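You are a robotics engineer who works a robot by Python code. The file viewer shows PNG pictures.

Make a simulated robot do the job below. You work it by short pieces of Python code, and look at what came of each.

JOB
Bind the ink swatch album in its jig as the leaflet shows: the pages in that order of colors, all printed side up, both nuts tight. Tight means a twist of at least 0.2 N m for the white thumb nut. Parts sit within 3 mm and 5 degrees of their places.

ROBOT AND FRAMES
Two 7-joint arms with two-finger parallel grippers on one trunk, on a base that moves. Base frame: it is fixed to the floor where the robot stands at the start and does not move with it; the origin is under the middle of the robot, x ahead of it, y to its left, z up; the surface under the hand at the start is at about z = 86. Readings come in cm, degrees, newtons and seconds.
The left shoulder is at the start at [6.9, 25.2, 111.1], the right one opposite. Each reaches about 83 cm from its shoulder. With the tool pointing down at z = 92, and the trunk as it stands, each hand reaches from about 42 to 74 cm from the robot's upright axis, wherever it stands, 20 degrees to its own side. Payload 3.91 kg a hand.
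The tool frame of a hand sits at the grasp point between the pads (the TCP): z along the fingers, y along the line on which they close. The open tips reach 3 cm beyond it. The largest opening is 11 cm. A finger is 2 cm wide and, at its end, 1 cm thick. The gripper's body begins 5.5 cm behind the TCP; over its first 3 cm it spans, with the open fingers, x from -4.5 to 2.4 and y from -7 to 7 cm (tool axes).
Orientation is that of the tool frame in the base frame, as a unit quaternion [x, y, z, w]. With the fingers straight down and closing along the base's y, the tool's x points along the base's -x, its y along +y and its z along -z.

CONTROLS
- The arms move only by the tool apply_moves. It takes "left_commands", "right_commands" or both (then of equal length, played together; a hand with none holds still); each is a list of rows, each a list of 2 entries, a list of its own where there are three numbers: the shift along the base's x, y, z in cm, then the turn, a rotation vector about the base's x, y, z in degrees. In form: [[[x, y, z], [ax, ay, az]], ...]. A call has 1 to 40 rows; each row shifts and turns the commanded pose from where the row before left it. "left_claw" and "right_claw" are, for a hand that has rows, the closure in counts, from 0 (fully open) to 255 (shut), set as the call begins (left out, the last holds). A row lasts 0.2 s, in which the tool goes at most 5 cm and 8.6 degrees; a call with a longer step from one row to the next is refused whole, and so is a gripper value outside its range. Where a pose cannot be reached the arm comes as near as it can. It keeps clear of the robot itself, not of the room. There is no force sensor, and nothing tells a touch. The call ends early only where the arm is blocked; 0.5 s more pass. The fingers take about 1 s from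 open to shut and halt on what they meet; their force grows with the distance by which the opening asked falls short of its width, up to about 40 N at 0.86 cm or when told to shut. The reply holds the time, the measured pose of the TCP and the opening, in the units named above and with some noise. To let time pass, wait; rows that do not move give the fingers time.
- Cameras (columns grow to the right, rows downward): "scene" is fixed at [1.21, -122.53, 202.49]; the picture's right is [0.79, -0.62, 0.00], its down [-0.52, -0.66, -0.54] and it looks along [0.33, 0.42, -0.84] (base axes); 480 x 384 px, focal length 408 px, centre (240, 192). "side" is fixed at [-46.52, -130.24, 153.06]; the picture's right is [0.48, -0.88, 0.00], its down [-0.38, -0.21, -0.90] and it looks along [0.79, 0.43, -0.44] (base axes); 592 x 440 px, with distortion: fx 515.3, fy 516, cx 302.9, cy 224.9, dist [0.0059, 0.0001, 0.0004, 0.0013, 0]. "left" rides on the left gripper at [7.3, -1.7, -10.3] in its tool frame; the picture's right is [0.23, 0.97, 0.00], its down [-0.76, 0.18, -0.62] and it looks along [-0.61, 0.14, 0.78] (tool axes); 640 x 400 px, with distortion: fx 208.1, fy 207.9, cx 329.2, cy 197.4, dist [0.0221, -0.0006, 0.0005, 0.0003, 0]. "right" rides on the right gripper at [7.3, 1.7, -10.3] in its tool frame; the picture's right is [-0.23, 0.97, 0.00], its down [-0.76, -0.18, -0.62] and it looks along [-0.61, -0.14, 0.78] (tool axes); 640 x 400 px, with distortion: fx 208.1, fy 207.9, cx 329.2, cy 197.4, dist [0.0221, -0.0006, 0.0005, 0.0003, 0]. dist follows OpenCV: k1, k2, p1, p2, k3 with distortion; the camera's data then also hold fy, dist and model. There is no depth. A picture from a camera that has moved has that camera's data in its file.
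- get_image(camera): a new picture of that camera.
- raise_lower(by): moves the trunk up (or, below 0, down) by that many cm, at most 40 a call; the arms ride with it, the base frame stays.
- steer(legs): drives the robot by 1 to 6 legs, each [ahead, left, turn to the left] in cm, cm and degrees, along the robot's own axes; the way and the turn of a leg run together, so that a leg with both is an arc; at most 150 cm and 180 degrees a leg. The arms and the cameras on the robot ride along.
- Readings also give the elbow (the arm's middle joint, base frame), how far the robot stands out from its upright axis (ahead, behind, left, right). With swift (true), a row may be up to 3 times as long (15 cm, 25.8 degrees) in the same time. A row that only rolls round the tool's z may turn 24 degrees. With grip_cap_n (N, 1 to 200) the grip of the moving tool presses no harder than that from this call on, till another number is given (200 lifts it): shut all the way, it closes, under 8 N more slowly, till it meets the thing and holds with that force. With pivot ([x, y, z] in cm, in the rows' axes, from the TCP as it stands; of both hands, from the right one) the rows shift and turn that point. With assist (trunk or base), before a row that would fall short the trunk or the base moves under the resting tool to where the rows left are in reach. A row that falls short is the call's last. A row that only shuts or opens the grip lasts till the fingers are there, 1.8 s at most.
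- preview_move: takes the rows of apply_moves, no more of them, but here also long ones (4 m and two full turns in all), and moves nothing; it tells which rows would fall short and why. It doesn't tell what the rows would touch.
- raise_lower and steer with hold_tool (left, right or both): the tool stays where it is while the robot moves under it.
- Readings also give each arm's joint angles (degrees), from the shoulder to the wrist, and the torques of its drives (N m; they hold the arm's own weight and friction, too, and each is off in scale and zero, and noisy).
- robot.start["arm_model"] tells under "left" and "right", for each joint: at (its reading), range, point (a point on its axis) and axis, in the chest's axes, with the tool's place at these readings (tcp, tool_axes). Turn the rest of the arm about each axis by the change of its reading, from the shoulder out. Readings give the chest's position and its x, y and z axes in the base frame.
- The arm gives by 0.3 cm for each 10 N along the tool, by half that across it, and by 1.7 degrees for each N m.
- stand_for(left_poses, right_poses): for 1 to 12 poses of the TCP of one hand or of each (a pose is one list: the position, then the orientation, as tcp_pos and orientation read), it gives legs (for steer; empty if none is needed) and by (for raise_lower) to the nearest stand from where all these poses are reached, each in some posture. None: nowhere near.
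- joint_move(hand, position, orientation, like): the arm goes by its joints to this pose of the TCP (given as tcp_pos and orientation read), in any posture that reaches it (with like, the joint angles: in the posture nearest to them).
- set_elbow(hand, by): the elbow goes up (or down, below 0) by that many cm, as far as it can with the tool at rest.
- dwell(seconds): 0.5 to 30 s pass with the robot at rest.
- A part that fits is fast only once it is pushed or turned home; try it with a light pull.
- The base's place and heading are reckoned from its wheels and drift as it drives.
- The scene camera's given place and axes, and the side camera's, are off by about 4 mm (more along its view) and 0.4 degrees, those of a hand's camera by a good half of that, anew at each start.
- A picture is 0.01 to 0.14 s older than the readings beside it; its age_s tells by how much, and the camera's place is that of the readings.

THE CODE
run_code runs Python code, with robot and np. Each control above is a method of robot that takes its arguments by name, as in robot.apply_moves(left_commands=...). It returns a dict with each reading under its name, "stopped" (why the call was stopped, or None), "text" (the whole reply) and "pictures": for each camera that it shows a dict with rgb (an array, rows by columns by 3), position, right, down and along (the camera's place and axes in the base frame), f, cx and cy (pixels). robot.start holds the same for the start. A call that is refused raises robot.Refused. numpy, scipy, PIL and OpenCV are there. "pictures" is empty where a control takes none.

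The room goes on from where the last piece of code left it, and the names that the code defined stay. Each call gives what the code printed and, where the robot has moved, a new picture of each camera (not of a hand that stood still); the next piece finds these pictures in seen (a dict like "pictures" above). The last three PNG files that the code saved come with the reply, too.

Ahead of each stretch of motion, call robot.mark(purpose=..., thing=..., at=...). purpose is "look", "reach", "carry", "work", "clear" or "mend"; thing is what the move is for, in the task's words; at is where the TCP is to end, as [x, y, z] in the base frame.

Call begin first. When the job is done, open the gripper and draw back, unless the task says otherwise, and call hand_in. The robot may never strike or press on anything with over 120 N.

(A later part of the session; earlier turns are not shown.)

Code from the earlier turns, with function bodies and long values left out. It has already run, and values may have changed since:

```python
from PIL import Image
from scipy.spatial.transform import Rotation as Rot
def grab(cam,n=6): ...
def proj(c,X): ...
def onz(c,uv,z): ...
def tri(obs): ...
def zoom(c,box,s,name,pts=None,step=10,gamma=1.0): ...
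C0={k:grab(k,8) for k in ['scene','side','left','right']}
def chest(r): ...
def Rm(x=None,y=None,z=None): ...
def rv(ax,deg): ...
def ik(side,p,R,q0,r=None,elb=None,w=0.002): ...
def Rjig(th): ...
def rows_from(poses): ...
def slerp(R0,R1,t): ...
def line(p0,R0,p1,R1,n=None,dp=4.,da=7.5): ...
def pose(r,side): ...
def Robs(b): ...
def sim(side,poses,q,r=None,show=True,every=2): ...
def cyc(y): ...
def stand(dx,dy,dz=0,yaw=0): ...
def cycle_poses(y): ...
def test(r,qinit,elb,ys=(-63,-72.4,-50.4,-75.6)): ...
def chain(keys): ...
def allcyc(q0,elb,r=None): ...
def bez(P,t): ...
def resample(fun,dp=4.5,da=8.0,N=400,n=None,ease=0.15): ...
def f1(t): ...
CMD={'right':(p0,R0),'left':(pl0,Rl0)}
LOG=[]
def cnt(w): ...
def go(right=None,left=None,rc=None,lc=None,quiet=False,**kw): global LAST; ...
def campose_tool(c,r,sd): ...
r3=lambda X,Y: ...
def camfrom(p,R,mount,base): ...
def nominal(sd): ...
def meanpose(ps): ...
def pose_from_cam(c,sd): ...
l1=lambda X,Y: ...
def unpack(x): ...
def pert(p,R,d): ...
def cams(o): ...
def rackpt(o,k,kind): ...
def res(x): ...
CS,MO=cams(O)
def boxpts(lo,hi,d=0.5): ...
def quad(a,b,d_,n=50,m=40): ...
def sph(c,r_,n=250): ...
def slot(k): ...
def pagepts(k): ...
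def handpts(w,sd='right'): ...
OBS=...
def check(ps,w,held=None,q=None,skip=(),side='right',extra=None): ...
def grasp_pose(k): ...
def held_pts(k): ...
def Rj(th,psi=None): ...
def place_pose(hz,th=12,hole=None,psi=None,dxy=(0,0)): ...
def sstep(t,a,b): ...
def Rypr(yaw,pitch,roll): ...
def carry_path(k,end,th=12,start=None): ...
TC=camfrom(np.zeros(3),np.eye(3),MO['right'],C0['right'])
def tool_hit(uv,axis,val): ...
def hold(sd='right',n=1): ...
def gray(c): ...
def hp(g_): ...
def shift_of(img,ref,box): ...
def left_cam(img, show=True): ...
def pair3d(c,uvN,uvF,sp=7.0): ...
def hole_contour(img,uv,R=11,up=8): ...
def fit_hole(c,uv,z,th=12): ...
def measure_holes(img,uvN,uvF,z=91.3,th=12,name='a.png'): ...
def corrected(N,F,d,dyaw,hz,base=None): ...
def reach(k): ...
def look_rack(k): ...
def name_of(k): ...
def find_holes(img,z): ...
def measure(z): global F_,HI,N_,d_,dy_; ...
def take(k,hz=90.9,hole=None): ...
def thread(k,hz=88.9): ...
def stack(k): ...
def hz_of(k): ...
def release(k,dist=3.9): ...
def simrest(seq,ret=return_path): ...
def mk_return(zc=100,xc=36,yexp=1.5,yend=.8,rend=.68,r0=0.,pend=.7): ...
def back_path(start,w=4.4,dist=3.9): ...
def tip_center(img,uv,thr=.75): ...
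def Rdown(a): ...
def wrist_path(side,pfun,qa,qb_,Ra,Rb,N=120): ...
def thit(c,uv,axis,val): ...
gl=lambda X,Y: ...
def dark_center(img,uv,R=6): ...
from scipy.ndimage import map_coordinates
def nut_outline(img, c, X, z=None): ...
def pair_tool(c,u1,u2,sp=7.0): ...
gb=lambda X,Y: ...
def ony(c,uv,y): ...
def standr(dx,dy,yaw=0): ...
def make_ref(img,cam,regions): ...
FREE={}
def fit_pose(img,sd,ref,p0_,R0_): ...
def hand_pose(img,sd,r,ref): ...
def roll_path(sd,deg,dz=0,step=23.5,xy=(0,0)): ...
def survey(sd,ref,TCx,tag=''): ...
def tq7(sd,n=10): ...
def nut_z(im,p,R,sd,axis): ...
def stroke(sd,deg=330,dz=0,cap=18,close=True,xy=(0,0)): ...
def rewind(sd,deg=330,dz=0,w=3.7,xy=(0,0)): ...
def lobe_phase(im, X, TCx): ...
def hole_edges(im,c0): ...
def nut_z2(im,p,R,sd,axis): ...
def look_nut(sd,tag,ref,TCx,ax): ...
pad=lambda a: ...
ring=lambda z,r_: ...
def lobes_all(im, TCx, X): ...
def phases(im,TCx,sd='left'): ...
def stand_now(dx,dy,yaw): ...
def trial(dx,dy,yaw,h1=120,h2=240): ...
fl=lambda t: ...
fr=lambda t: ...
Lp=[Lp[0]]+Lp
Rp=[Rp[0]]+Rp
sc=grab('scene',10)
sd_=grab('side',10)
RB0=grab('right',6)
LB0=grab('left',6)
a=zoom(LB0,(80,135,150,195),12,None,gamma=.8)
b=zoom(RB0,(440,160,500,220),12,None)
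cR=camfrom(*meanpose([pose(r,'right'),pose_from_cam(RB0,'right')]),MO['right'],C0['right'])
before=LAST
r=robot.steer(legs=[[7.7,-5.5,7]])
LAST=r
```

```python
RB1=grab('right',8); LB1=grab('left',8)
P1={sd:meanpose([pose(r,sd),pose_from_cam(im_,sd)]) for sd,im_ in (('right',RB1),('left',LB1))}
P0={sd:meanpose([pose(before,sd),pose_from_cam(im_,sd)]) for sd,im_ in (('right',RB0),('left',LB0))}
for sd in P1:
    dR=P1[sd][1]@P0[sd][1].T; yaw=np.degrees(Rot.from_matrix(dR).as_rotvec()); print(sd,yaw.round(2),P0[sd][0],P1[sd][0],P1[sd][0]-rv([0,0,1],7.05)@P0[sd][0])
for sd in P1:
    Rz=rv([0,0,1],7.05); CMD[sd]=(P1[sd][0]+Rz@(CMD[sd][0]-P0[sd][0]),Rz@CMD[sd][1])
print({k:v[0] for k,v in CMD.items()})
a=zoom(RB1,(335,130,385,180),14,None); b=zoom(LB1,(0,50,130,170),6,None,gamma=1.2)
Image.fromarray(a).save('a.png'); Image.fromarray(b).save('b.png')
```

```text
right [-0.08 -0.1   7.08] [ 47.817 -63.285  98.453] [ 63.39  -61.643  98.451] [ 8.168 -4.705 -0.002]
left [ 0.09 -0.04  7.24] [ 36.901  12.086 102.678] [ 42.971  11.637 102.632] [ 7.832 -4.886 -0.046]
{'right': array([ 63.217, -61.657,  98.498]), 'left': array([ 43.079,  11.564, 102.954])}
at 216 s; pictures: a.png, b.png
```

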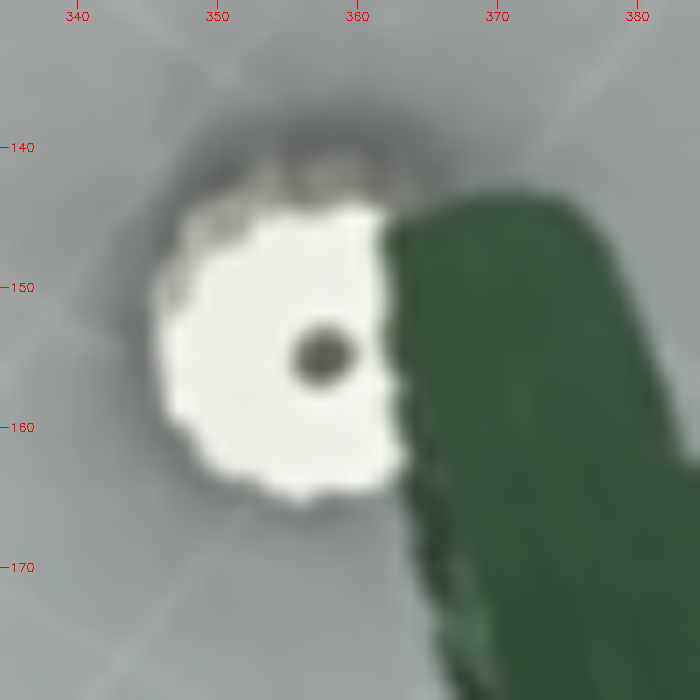

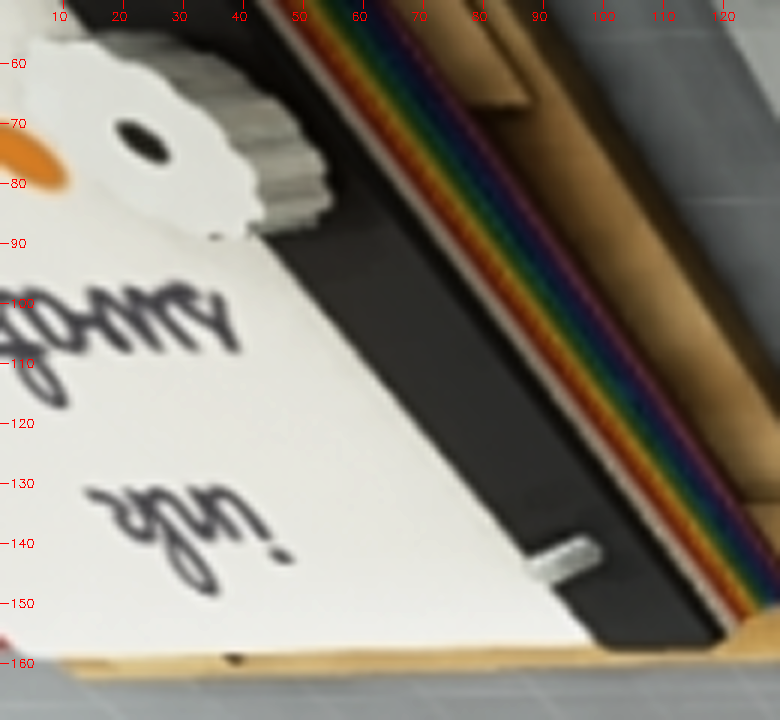

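```python
cR1=camfrom(*P1['right'],MO['right'],C0['right']); cL1=camfrom(*P1['left'],MO['left'],C0['left']); cL0=camfrom(*P0['left'],MO['left'],C0['left']); cR0=camfrom(*P0['right'],MO['right'],C0['right'])
print('A before',onz(cR0,(472.1,189.2),87.43),'after',onz(cR1,(357.6,154.9),87.43), tri([(cR0,(472.1,189.2)),(cR1,(357.6,154.9))]))
print('B before',onz(cL0,(101.7,166.6),90.65),'after',onz(cL1,(23.3,73.3),90.65))
B_=onz(cL1,(23.3,73.3),90.65); Ft=B_+[7.0,-.17,0]
ring=lambda c,P,z,r_,n=24:[proj(c,np.array([P[0]+r_*np.cos(a),P[1]+r_*np.sin(a),z]))[0] for a in np.radians(np.arange(0,360,360/n))]
zoom(LB1,(0,45,70,100),14,'a.png',pts=ring(cL1,B_,90.65,1.28)+ring(cL1,B_,89.55,1.28)[2:13]+ring(cL1,B_,89.25,1.28)[2:13],gamma=.8)
zoom(LB1,(75,125,125,165),16,'b.png',pts=ring(cL1,Ft,90.35,.25,8)+ring(cL1,Ft,89.25,.25,8),gamma=.8)
```

```text
A before [ 67.511 -63.244  87.43 ] after [ 67.856 -62.919  87.43 ] (array([ 68.143, -63.305,  86.789]), [array([ 0.5, -0.9]), array([-0.6,  1.2])])
B before [ 37.298 -15.774  90.65 ] after [ 37.317 -15.504  90.65 ]
at 216 s; pictures: a.png, b.png
```

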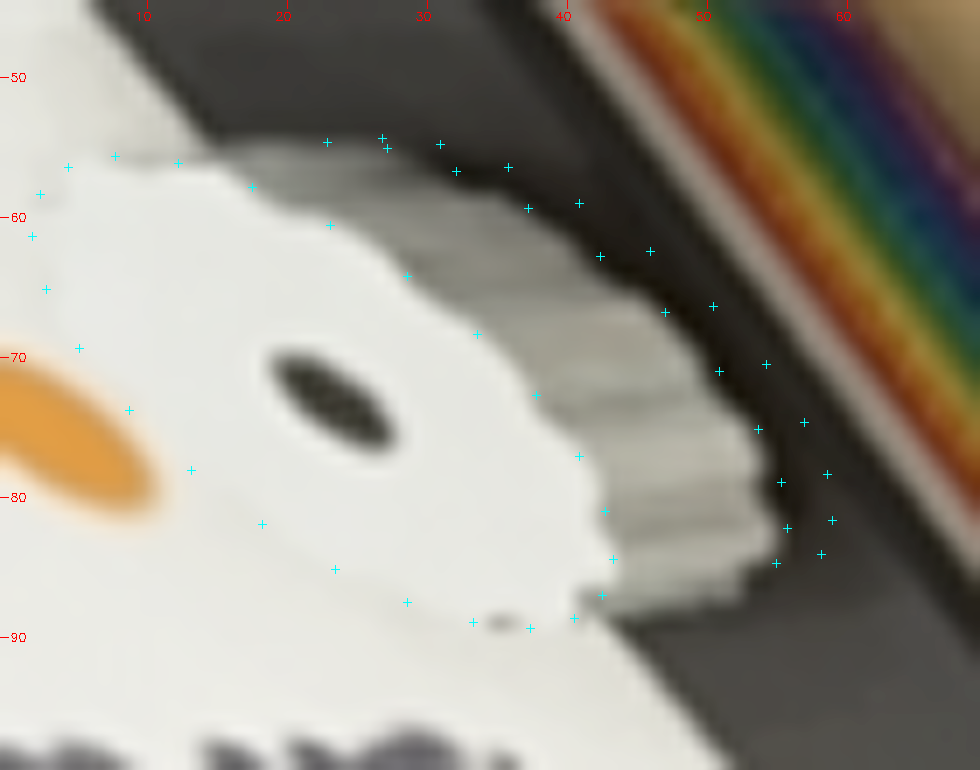

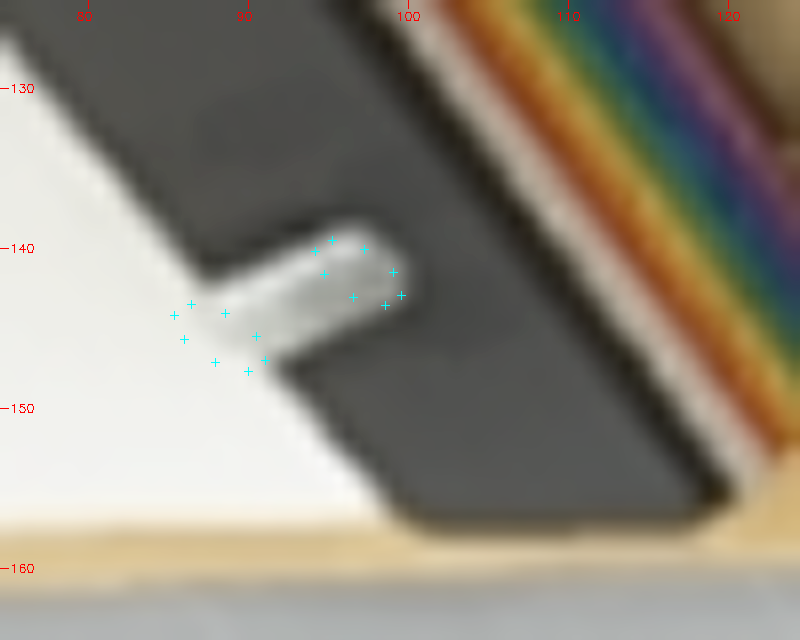

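```python
p0,R0=CMD['right']; h0=np.degrees(np.arctan2(R0[1,0],R0[0,0])); print(h0)
tgt=np.array([67.72,-62.92,92.6])
ps=resample(lambda t:(bez([p0,[tgt[0],tgt[1],96.5],tgt],t),Rdown(h0+(150-h0)*t)),n=5,ease=.25)
OBS['wall']=boxpts([76.95,-90,86],[77.6,-30,125],.7)
check(ps,4.6); pv=robot.preview_move(right_commands=rows_from(ps+[(tgt-[0,0,3.1],Rdown(150))]))['text']; print(pv)
if pv.startswith('every'):
    robot.mark(purpose='reach',thing='white thumb nut',at=list(tgt))
    r=go(right=ps)
    RB2=grab('right',10); P2=meanpose([pose(r,'right'),pose_from_cam(RB2,'right')]); cR2=camfrom(*P2,MO['right'],C0['right'])
    zoom(RB2,(280,115,380,195),10,'a.png')
```

```text
135.04999999999998
n 5 close: {}
  q end [ -46.  115.   63.   52.  -77.   84. -158.] margin [20. 32. 84. 50. 81. 22. 14.] step 7.0 ikerr 0.00
every row is in reach
right [ 67.92 -63.01  92.6 ] dp [ 0.2  -0.09  0.  ] dR [-0.06 -0.22  0.09] w 4.61 q [-45.0, 115.6, 60.7, 51.4, -75.3, 82.7, -158.6] tq [16.53, 4.27, 5.49, -2.65, -0.2, -0.14, 0.26] t 217.7
at 218 s; pictures: scene, right, side, a.png
```

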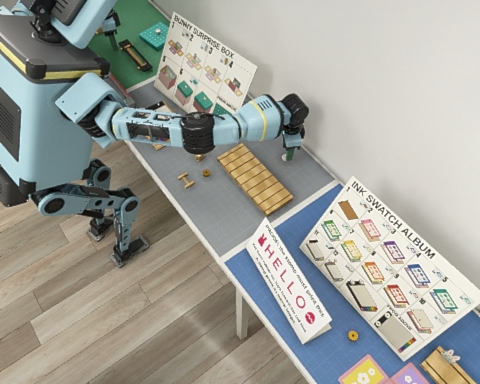

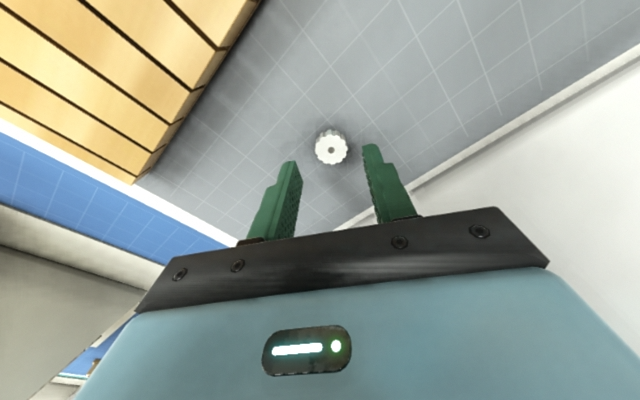

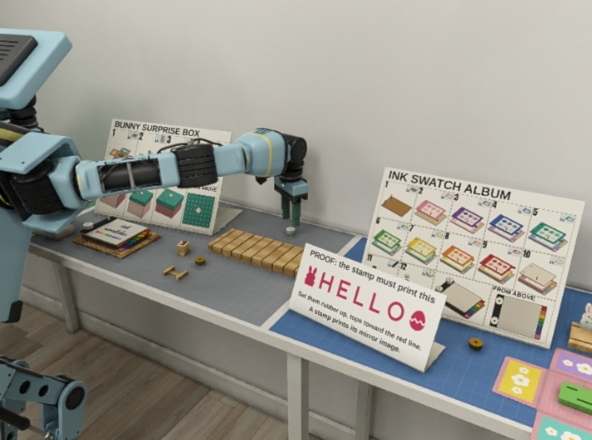

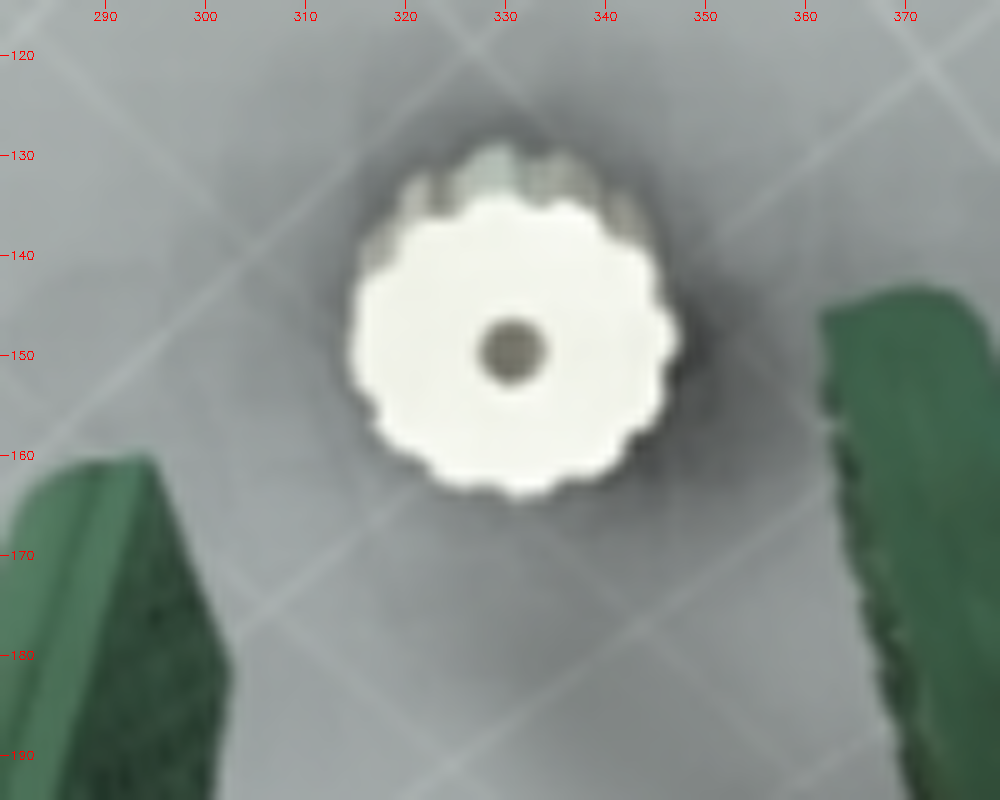

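```python
uvA=(330.6,149.6)
print('tri',tri([(cR1,(357.6,154.9)),(cR2,uvA)]))
for z in (87.3,87.43,87.6):
    P=onz(cR2,uvA,z); X=P2[1].T@(P-P2[0]); print(z,P,X.round(3),nut_outline(RB2,TC,X))
# mat height: plane sweep between the two views, with a small free shift
def plane_fit(imA,cA,imB,cB,polys,sdA='right'):
    gA=hp(gray(imA)); gB=hp(gray(imB)); X=np.vstack([np.stack(np.meshgrid(np.arange(x0,x1,.05),np.arange(y0,y1,.05)),-1).reshape(-1,2) for x0,x1,y0,y1 in polys])
    out=[]
    for z in np.arange(85.4,87.01,.1):
        P=np.c_[X,np.full(len(X),z)]; uA=proj(cA,P); uB=proj(cB,P); ok=np.ones(len(P),bool)
        for u in (uA,uB):
            ok&=(u[:,0]>3)&(u[:,0]<636)&(u[:,1]>3)&(u[:,1]<396)
        for u in (uA,uB): ok[ok]&=FREE[sdA][u[ok,1].astype(int),u[ok,0].astype(int)]>0
        a=map_coordinates(gA,[uA[ok,1],uA[ok,0]],order=1); b=map_coordinates(gB,[uB[ok,1],uB[ok,0]],order=1)
        out.append((round(z,1),round(float(np.corrcoef(a,b)[0,1]),2)))
    return out
print(plane_fit(RB1,cR1,RB2,cR2,[(63,74.5,-60.5,-52)]))
def ortho(im,c,z,box,s=40):
    xs=np.arange(box[0],box[1],1/s); ys=np.arange(box[2],box[3],1/s); X,Y=np.meshgrid(xs,ys[::-1]); uv=proj(c,np.c_[X.ravel(),Y.ravel(),np.full(X.size,z)])
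    g=im['rgb'].astype(float).mean(2); return map_coordinates(g,[uv[:,1],uv[:,0]],order=3,mode='nearest').reshape(X.shape)
bx=(61,76,-68,-52); o=[ortho(i,c,86.3,bx) for i,c in ((RB0,cR0),(RB1,cR1),(RB2,cR2))]
Image.fromarray(np.clip((np.hstack(o)-110)*3,0,255).astype(np.uint8)).save('a.png')
```

```text
tri (array([ 68.077, -63.12 ,  86.874]), [array([-0.,  0.]), array([ 0., -0.])])
87.3 [ 67.923 -62.985  87.3  ] [-0.014 -0.004  5.313] (np.float64(1.2991666666666672), np.float64(1.3400000000000005), array([0.012, 0.012]), np.float64(0.06009178664775622), np.float64(5.983462336088692))
87.43 [ 67.876 -62.943  87.43 ] [0.047 0.009 5.183] (np.float64(1.2887500000000003), np.float64(1.3300000000000005), array([0.012, 0.012]), np.float64(0.05946893134364928), np.float64(5.98815020877064))
87.6 [ 67.816 -62.888  87.6  ] [0.126 0.027 5.013] (np.float64(1.2747500000000005), np.float64(1.3100000000000005), array([0.012, 0.012]), np.float64(0.05976110485570526), np.float64(5.952062424409699))
[(np.float64(85.4), 0.58), (np.float64(85.5), 0.63), (np.float64(85.6), 0.67), (np.float64(85.7), 0.71), (np.float64(85.8), 0.75), (np.float64(85.9), 0.77), (np.float64(86.0), 0.78), (np.float64(86.1), 0.79), (np.float64(86.2), 0.78), (np.float64(86.3), 0.75), (np.float64(86.4), 0.72), (np.float64(86.5), 0.68), (np.float64(86.6), 0.62), (np.float64(86.7), 0.56), (np.float64(86.8), 0.48), (np.float64(86.9), 0.41), (np.float64(87.0), 0.34)]
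at 218 s; pictures: a.png
```

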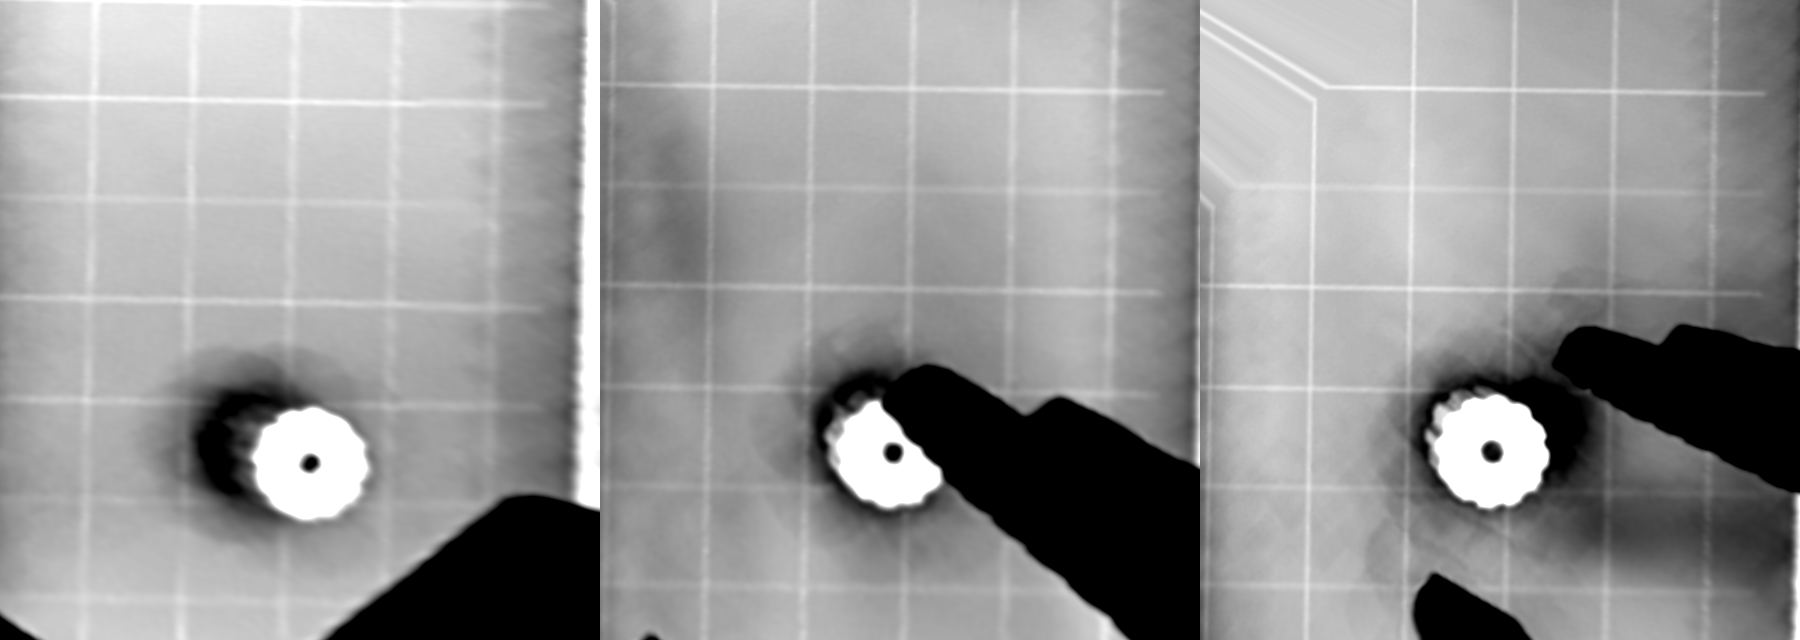

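```python
p0,R0=CMD['right']; d=R0@np.array([0.047,0.045,0]); tgt=np.array([p0[0]+d[0],p0[1]+d[1],89.45])
ps=resample(lambda t:(p0+(tgt-p0)*t,Rdown(150+8*t)),n=3,ease=.3)
robot.mark(purpose='reach',thing='white thumb nut',at=list(tgt))
r=go(right=ps,rc=cnt(3.9))
RB3=grab('right',8); P3=meanpose([pose(r,'right'),pose_from_cam(RB3,'right')]); cR3=camfrom(*P3,MO['right'],C0['right'])
uv=nut_z(RB3,*P3,'right',(67.88,-62.94))[0]; print(uv)
print('tri',tri([(cR3,uv),(cR2,uvA)]))
P=onz(cR3,uv,87.43); X=P3[1].T@(P-P3[0]); print(P,X.round(3),nut_outline(RB3,TC,X))
zoom(RB3,(280,125,380,205),10,'a.png',pts=[uv])
```

```text
right [ 68.02 -62.86  89.45] dp [ 0.32 -0.    0.  ] dR [-0.04 -0.22  0.21] w 3.92 q [-48.9, 116.2, 60.0, 50.8, -73.6, 78.9, -167.1] tq [16.45, 3.62, 5.8, -2.78, -0.12, 0.08, 0.24] t 219.0
[329.55 169.92]
tri (array([ 67.711, -62.755,  87.899]), [array([-0.4,  0.3]), array([ 0.4, -0.3])])
[ 67.944 -62.881  87.43 ] [ 0.063 -0.074  2.04 ] (np.float64(1.3345833333333341), np.float64(1.5700000000000007), array([ 0.106, -0.008]), np.float64(0.03872244224087115), np.float64(13.867631994079131))
at 219 s; pictures: scene, right, side, a.png
```

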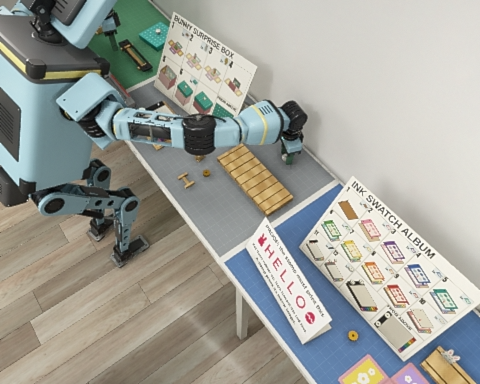

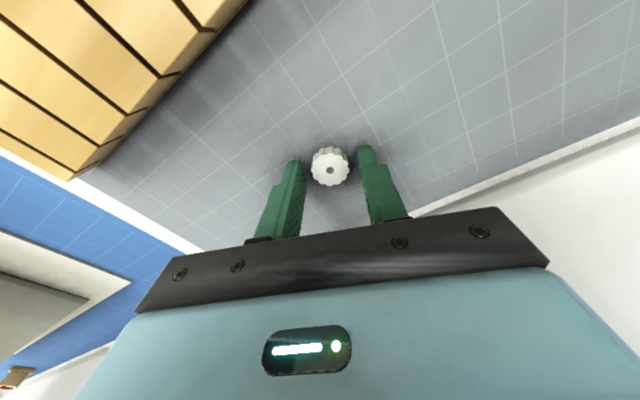

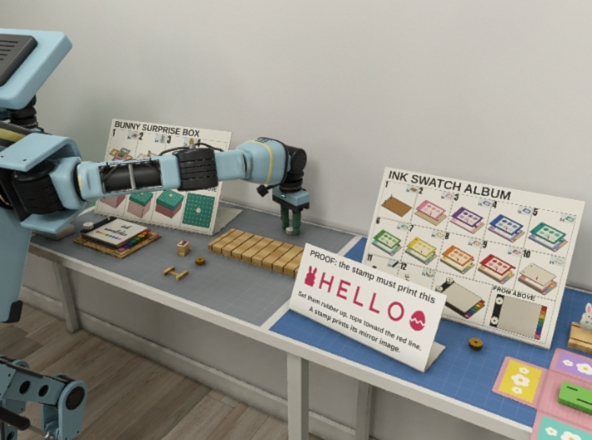

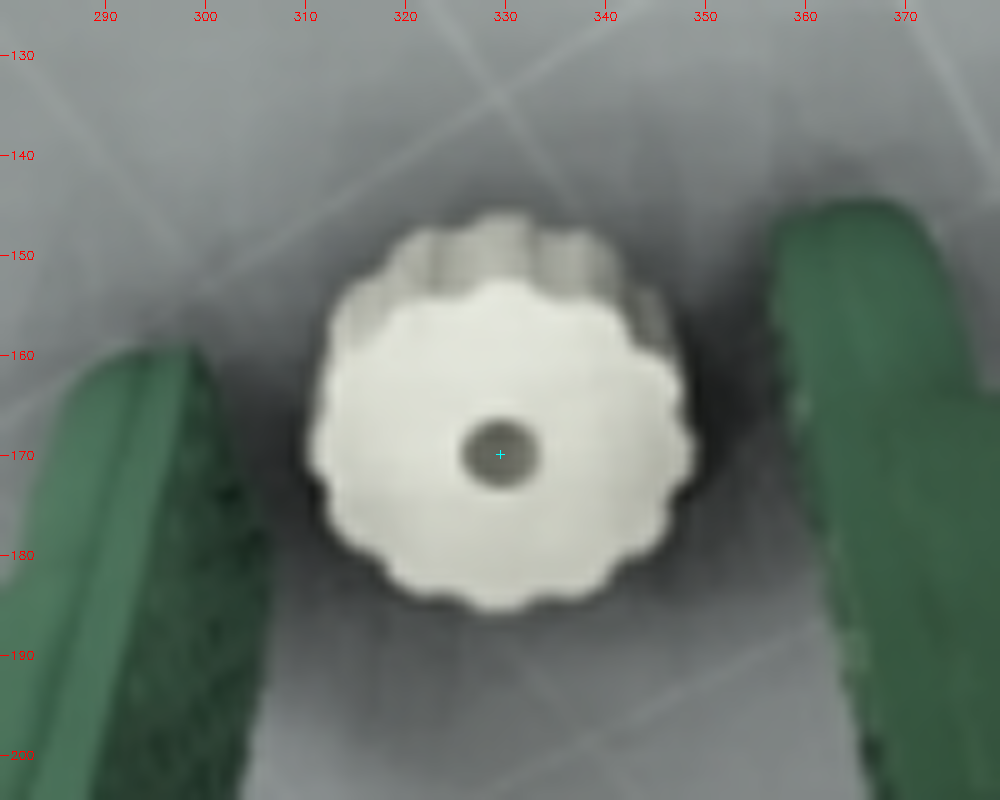

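```python
p0,R0=CMD['right']; FH=np.array([44.1,-15.6,96.1])
def fcarry(t):
    p=bez([p0,p0+[0,0,8],[58,-62,98],[44,-52,98.5],[44,-24,98.5],FH+[0,0,1.5],FH],t); return p
ts=np.linspace(0,1,200); PP=np.array([fcarry(t) for t in ts]); s_=np.r_[0,np.cumsum(np.linalg.norm(np.diff(PP,axis=0),axis=1))]; s_/=s_[-1]
def fc(t):
    u=np.interp(t,ts,s_); u=np.clip((u-.12)/.85,0,1); return fcarry(t),Rdown(158+(262-158)*u)
ps=resample(fc,dp=4.3,da=8,ease=.18)
nutpts=sph([0,0,2.7],1.4)
qs=check(ps,2.5,held=nutpts,skip=('table',)); print(qs[:,6].round(0))
print([p.round(1).tolist() for p,_ in ps[:6]],[p.round(1).tolist() for p,_ in ps[-4:]])
pv=robot.preview_move(right_commands=rows_from(ps))['text']; print(pv)
```

```text
n 19 close: {('held', 'posts'): (1.8, 19)}
  q end [ -37.  138.   73.  136.  -78.   77. -165.] margin [18.  9. 74.  4. 76. 15.  6.] step 12.0 ikerr 0.00
[-166. -166. -165. -161. -159. -161. -162. -163. -164. -164. -165. -165. -164. -164. -164. -164. -165. -166. -165. -165.]
[[67.7, -62.9, 89.4], [67.7, -62.9, 90.1], [67.2, -62.8, 91.9], [65.4, -62.2, 94.2], [62.3, -60.7, 95.9], [59.3, -58.5, 96.8]] [[44.3, -20.5, 97.4], [44.1, -17.7, 97.1], [44.1, -16.0, 96.6], [44.1, -15.6, 96.1]]
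every row is in reach
at 219 s; pictures: scene, side
```

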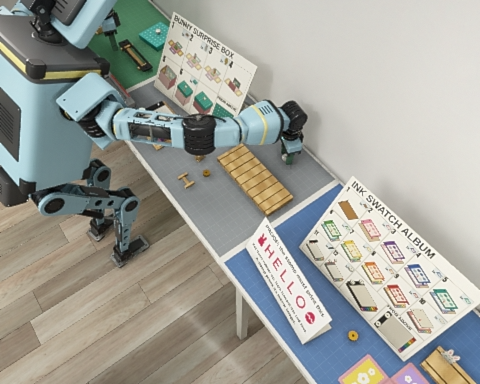

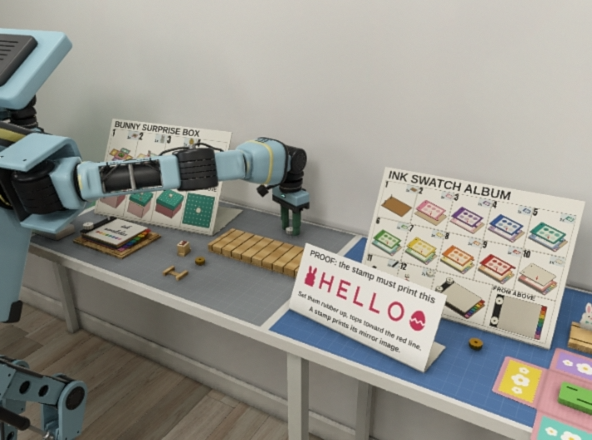

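```python
robot.mark(purpose='reach',thing='white thumb nut',at=list(CMD['right'][0]))
r=go(right=hold('right'),rc=255,grip_cap_n=28)
RB4=grab('right',6)
if 2.3<r['right_gripper_width']<2.65:
    robot.mark(purpose='carry',thing='white thumb nut',at=list(FH))
    r=go(right=ps)
    RB5=grab('right',10); LB5=grab('left',8); P5=meanpose([pose(r,'right'),pose_from_cam(RB5,'right')]); cR5=camfrom(*P5,MO['right'],C0['right'])
    print(shift_of(RB5,RB4,(318,158,342,182)))
    zoom(RB5,(230,105,390,205),7,'a.png',gamma=.8)
```

```text
right [ 68.02 -62.87  89.45] dp [ 0.32 -0.01  0.  ] dR [-0.04 -0.22  0.21] w 2.45 q [-48.9, 116.2, 60.0, 50.8, -73.6, 78.9, -167.1] tq [16.12, 3.38, 6.01, -2.94, -0.1, -0.04, 0.26] t 220.0
right [ 44.34 -15.66  95.94] dp [ 0.24 -0.06 -0.16] dR [ 0.09  0.08 -0.03] w 2.45 q [-36.6, 138.1, 72.1, 135.6, -77.6, 76.4, -165.5] tq [14.87, 0.56, 6.7, -2.25, -0.1, -0.05, 0.23] t 224.3
(array([ 0.178, -0.091]), 0.8408600251107204)
at 224 s; pictures: scene, right, side, a.png
```

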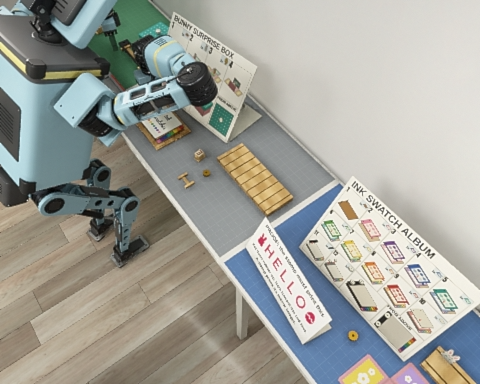

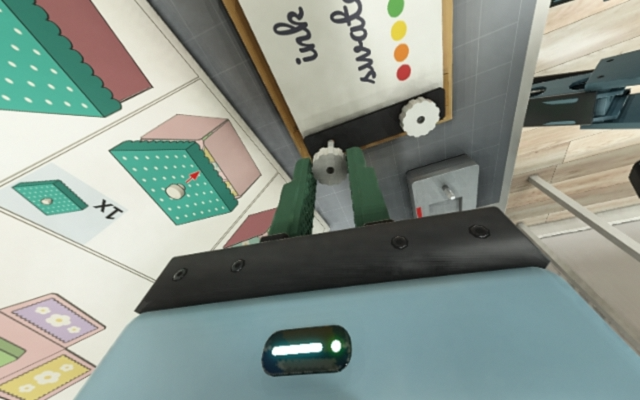

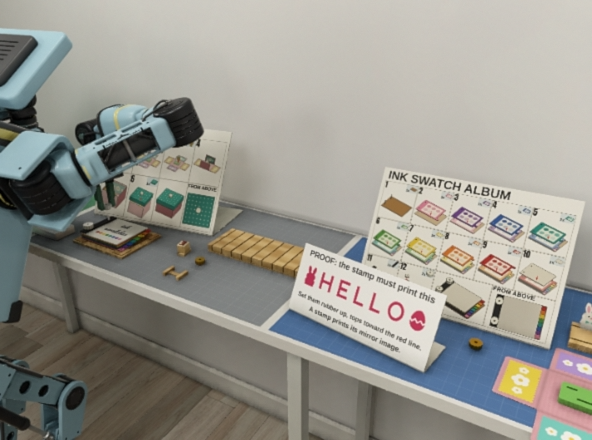

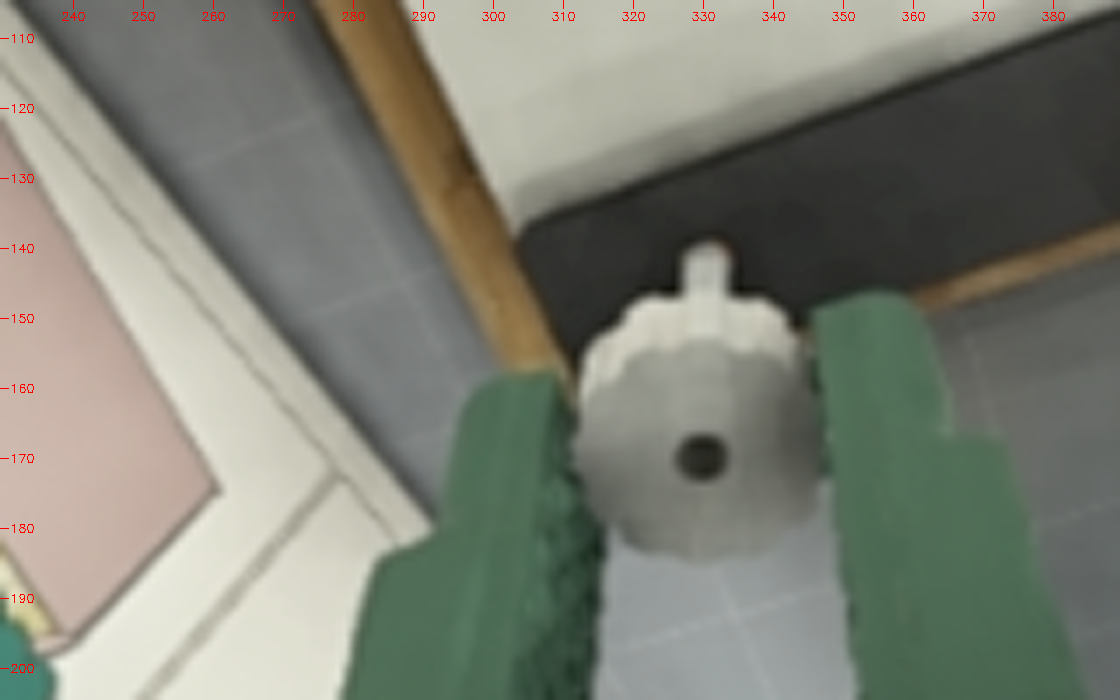

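```python
p5,R5=P5; print('hand',p5,'cmd',CMD['right'][0])
uvh=hole_edges(RB5,np.array([329.8,169.9])); Xn=thit(TC,uvh,2,2.04); print('nut in tool',uvh,Xn); Nn=p5+R5@Xn; print('nut axis',Nn)
g=RB5['rgb'].astype(float).mean(2)
def blob(g,c0,r=6):
    ix,iy=int(round(c0[0])),int(round(c0[1])); w=g[iy-r:iy+r+1,ix-r:ix+r+1]; m=np.clip((np.median(w)-w)/(np.median(w)-w.min())-.3,0,.3)
    yy,xx=np.mgrid[iy-r:iy+r+1,ix-r:ix+r+1]; return np.array([(m*xx).sum()/m.sum(),(m*yy).sum()/m.sum()])
uB=blob(g,(421,119)); print(uB)
for z in (90.55,90.65): 
    Bp=onz(cR5,uB,z); print('B',Bp,'-> F',Bp[:2]+rv([0,0,1],.35)[:2,:2]@[7.0,-.17])
for y in (141,142,143,144): 
    row=g[y,322:340]; m=np.clip((row-row.min())/(row.max()-row.min()),0,.6); print(y,(m*np.arange(322,340)).sum()/m.sum(),end='; ')
col=g[132:146,330:332].mean(1); print(col.round(0))
for zb in (89.2,89.3): 
    e=onz(cR5,(330.6,139.0),zb); u=e[:2]-cR5['position'][:2]; u/=np.linalg.norm(u); print('post from foot',zb,e[:2]+.25*u)
ringp=lambda c,P,z,r_,n=12:[proj(c,np.array([P[0]+r_*np.cos(a),P[1]+r_*np.sin(a),z]))[0] for a in np.radians(np.arange(0,360,360/n))]
a=zoom(RB5,(315,130,345,160),24,None,pts=ringp(cR5,Nn,89.25,.25)+ringp(cR5,Nn,90.35,.25)); b=zoom(RB5,(400,100,445,145),16,None,pts=[uB])
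Image.fromarray(np.hstack([a,b])).save('a.png')
zoom(LB5,(0,100,130,200),8,'b.png',gamma=.9)
```

```text
hand [ 44.361 -15.622  96.019] cmd [ 44.1 -15.6  96.1]
nut in tool [329.746 169.866] [ 0.064 -0.06   2.04 ]
nut axis [ 44.405 -15.691  93.979]
[420.457 119.327]
B [ 37.308 -15.335  90.55 ] -> F [ 44.309 -15.462]
B [ 37.336 -15.381  90.65 ] -> F [ 44.337 -15.508]
141 330.3894765391917; 142 330.41536385108543; 143 330.41328450818844; 144 330.3590385578368; [ 34.  33.  33.  32.  30.  28.  24.  48. 103. 130. 156. 161. 160. 161.]
post from foot 89.2 [ 44.334 -15.608]
post from foot 89.3 [ 44.319 -15.647]
at 224 s; pictures: a.png, b.png
```

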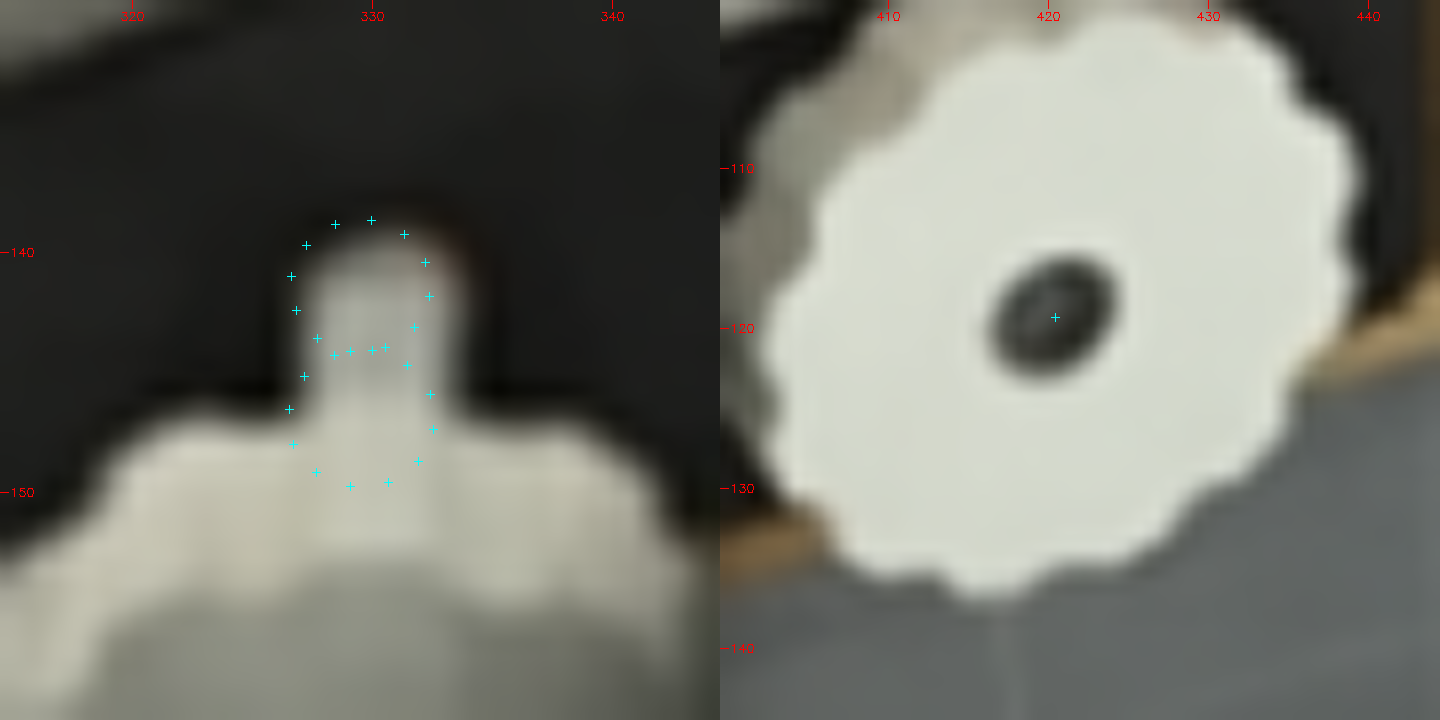

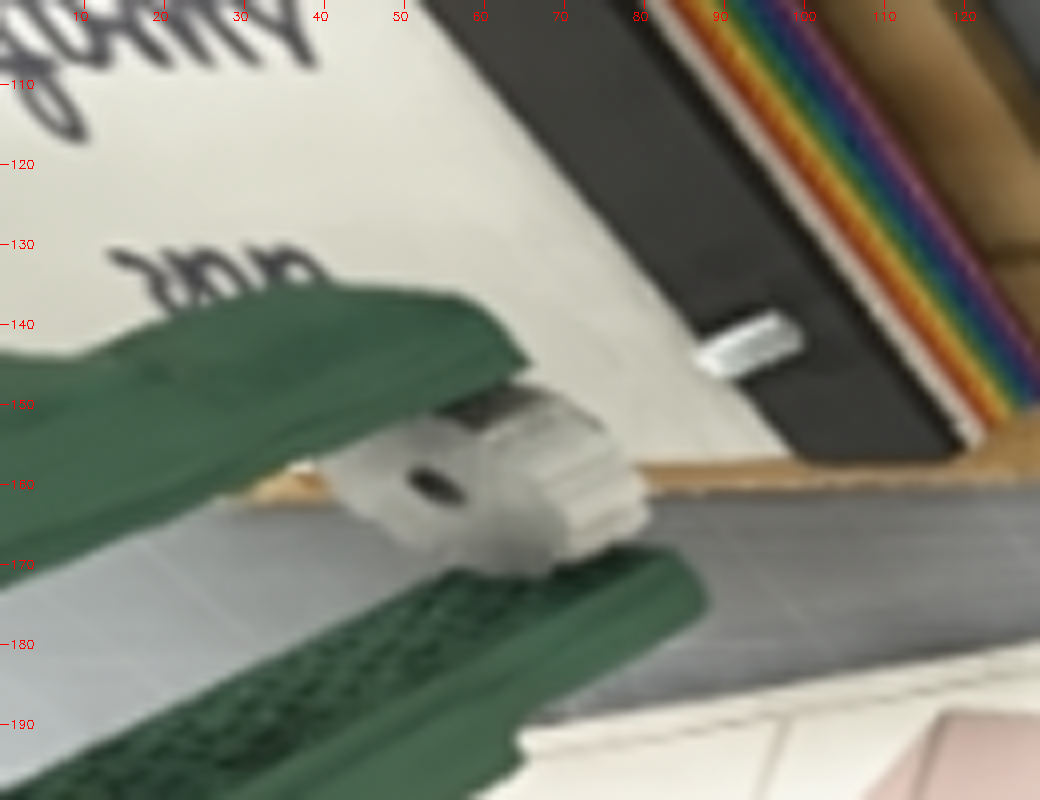

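```python
cL5=camfrom(*meanpose([pose(r,'left'),pose_from_cam(LB5,'left')]),MO['left'],C0['left'])
a=onz(cL5,(54.3,160.3),93.98); b=onz(cL5,(89.2,144.6),90.35); print('left cam: nut',a,'post',b,'diff',(b-a)[:2])
p0,R0=CMD['right']; tgt=np.array([p0[0]-0.075,p0[1]+0.11,93.9])
ps=[(p0,R0),(np.array([tgt[0],tgt[1],95.3]),R0),(np.array([tgt[0],tgt[1],94.4]),R0),(tgt,R0)]
robot.mark(purpose='carry',thing='white thumb nut',at=list(tgt))
r=go(right=ps)
RB6=grab('right',10); LB6=grab('left',8); P6=meanpose([pose(r,'right'),pose_from_cam(RB6,'right')]); cR6=camfrom(*P6,MO['right'],C0['right'])
g=RB6['rgb'].astype(float).mean(2); uB6=blob(g,proj(cR6,np.array([37.336,-15.381,90.65]))[0]); uB6=blob(g,uB6)
print('hand',P6[0],'nut axis',P6[0]+P6[1]@Xn,'B',onz(cR6,uB6,90.65),tri([(cR5,uB),(cR6,uB6)]),'slip',shift_of(RB6,RB5,(320,160,340,180)))
zoom(LB6,(50,120,130,180),12,'b.png',gamma=.9); zoom(RB6,(290,115,460,200),7,'a.png',pts=[uB6])
```

```text
left cam: nut [ 44.31 -15.65  93.98] post [ 44.308 -15.555  90.35 ] diff [-0.002  0.095]
right [ 44.15 -15.49  93.84] dp [ 0.12  0.   -0.06] dR [ 0.09  0.08 -0.03] w 2.45 q [-38.7, 139.1, 69.7, 136.1, -81.6, 74.3, -163.8] tq [14.62, 1.13, 6.38, -1.74, 0.02, -0.15, 0.16] t 225.3
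hand [ 44.19  -15.461  93.873] nut axis [ 44.234 -15.53   91.833] B [ 37.276 -15.365  90.65 ] (array([ 37.487, -15.672,  91.257]), [array([ 0.3, -0.3]), array([-0.3,  0.2])]) slip (array([0.016, 0.014]), 0.9947852599866502)
at 225 s; pictures: scene, right, side, b.png, a.png
```

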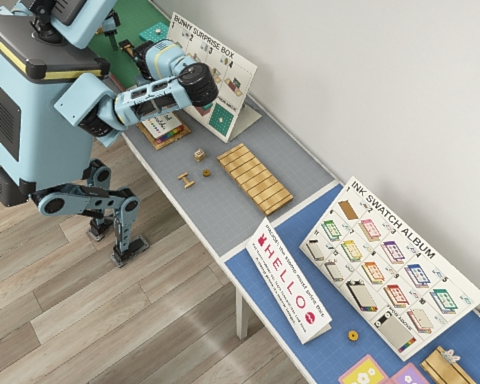

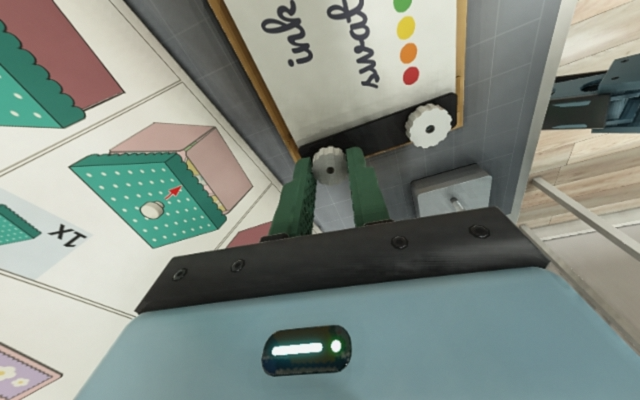

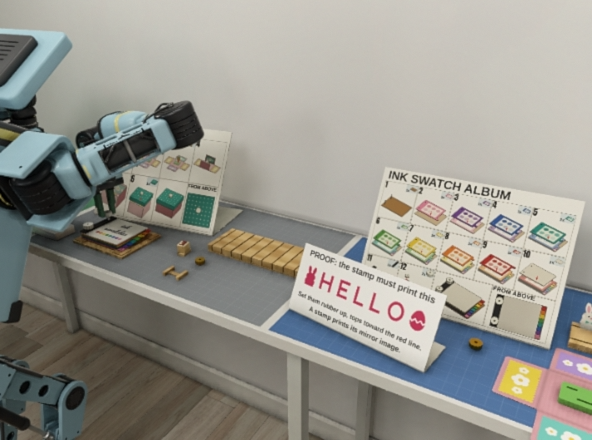

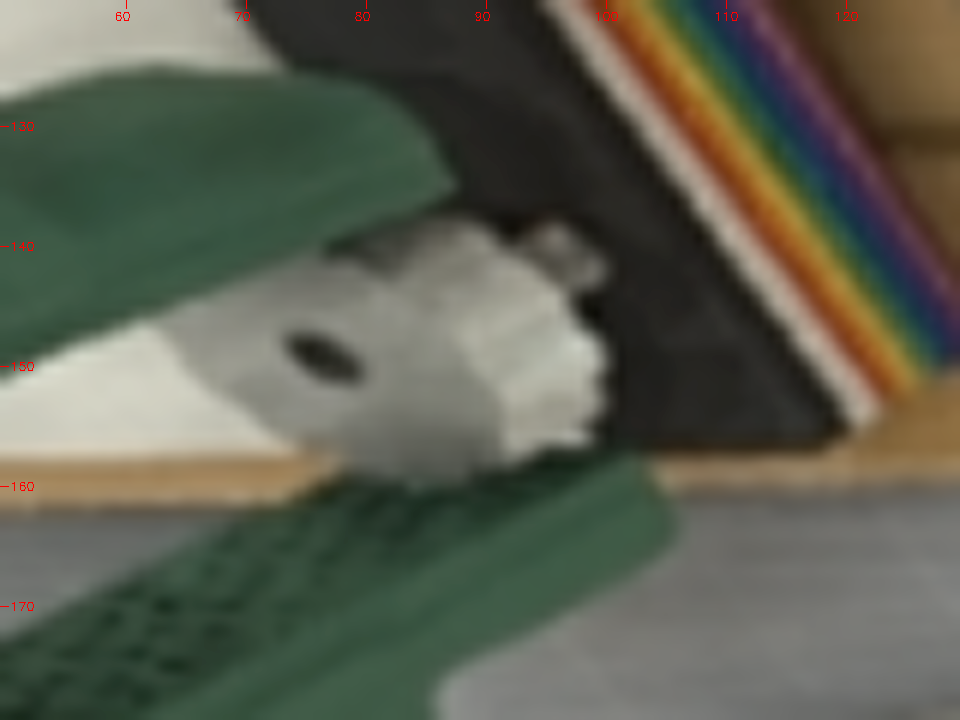

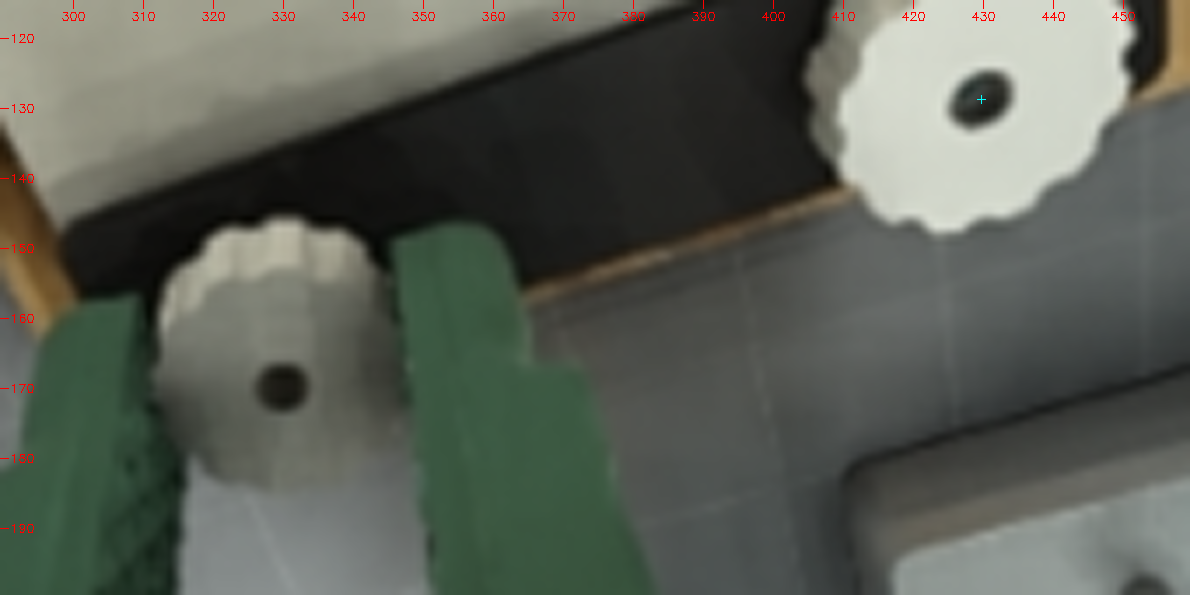

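```python
a=onz(cL5,(76.5,149.4),91.83); print('left cam: nut',a,'diff',(b-a)[:2],'cam shift',shift_of(LB6,LB5,(95,100,150,160)))
p0,R0=CMD['right']; tgt=np.array([p0[0]+0.05,p0[1]-0.01,93.25])
robot.mark(purpose='carry',thing='white thumb nut',at=list(tgt))
r=go(right=[(p0,R0),((p0+tgt)/2+[.025,0,0],R0),(tgt,R0)])
RB7=grab('right',10); LB7=grab('left',8); P7=meanpose([pose(r,'right'),pose_from_cam(RB7,'right')]); cR7=camfrom(*P7,MO['right'],C0['right'])
g=RB7['rgb'].astype(float).mean(2); uB7=blob(g,proj(cR7,np.array([37.3,-15.37,90.65]))[0]); uB7=blob(g,uB7)
print('hand',P7[0],'nut axis',P7[0]+P7[1]@Xn,'B',onz(cR7,uB7,90.65),'slip',shift_of(RB7,RB5,(320,160,340,180)))
zoom(LB7,(50,120,130,180),12,'b.png',gamma=.9); zoom(RB7,(290,115,460,200),7,'a.png',pts=[uB7],gamma=.8)
```

```text
left cam: nut [ 44.187 -15.45   91.83 ] diff [ 0.12  -0.105] cam shift (array([ 0.235, -0.146]), 0.7958417453707319)
right [ 44.31 -15.52  93.14] dp [ 0.24 -0.02 -0.11] dR [ 0.08 -0.09 -0.03] w 2.45 q [-39.3, 139.2, 68.8, 136.2, -83.0, 73.7, -163.5] tq [15.3, 1.1, 6.63, -1.96, -0.05, -0.08, 0.21] t 226.0
hand [ 44.27  -15.493  93.138] nut axis [ 44.32  -15.562  91.097] B [ 37.266 -15.348  90.65 ] slip (array([0.007, 0.157]), 0.9949727616566983)
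at 226 s; pictures: scene, right, side, b.png, a.png
```

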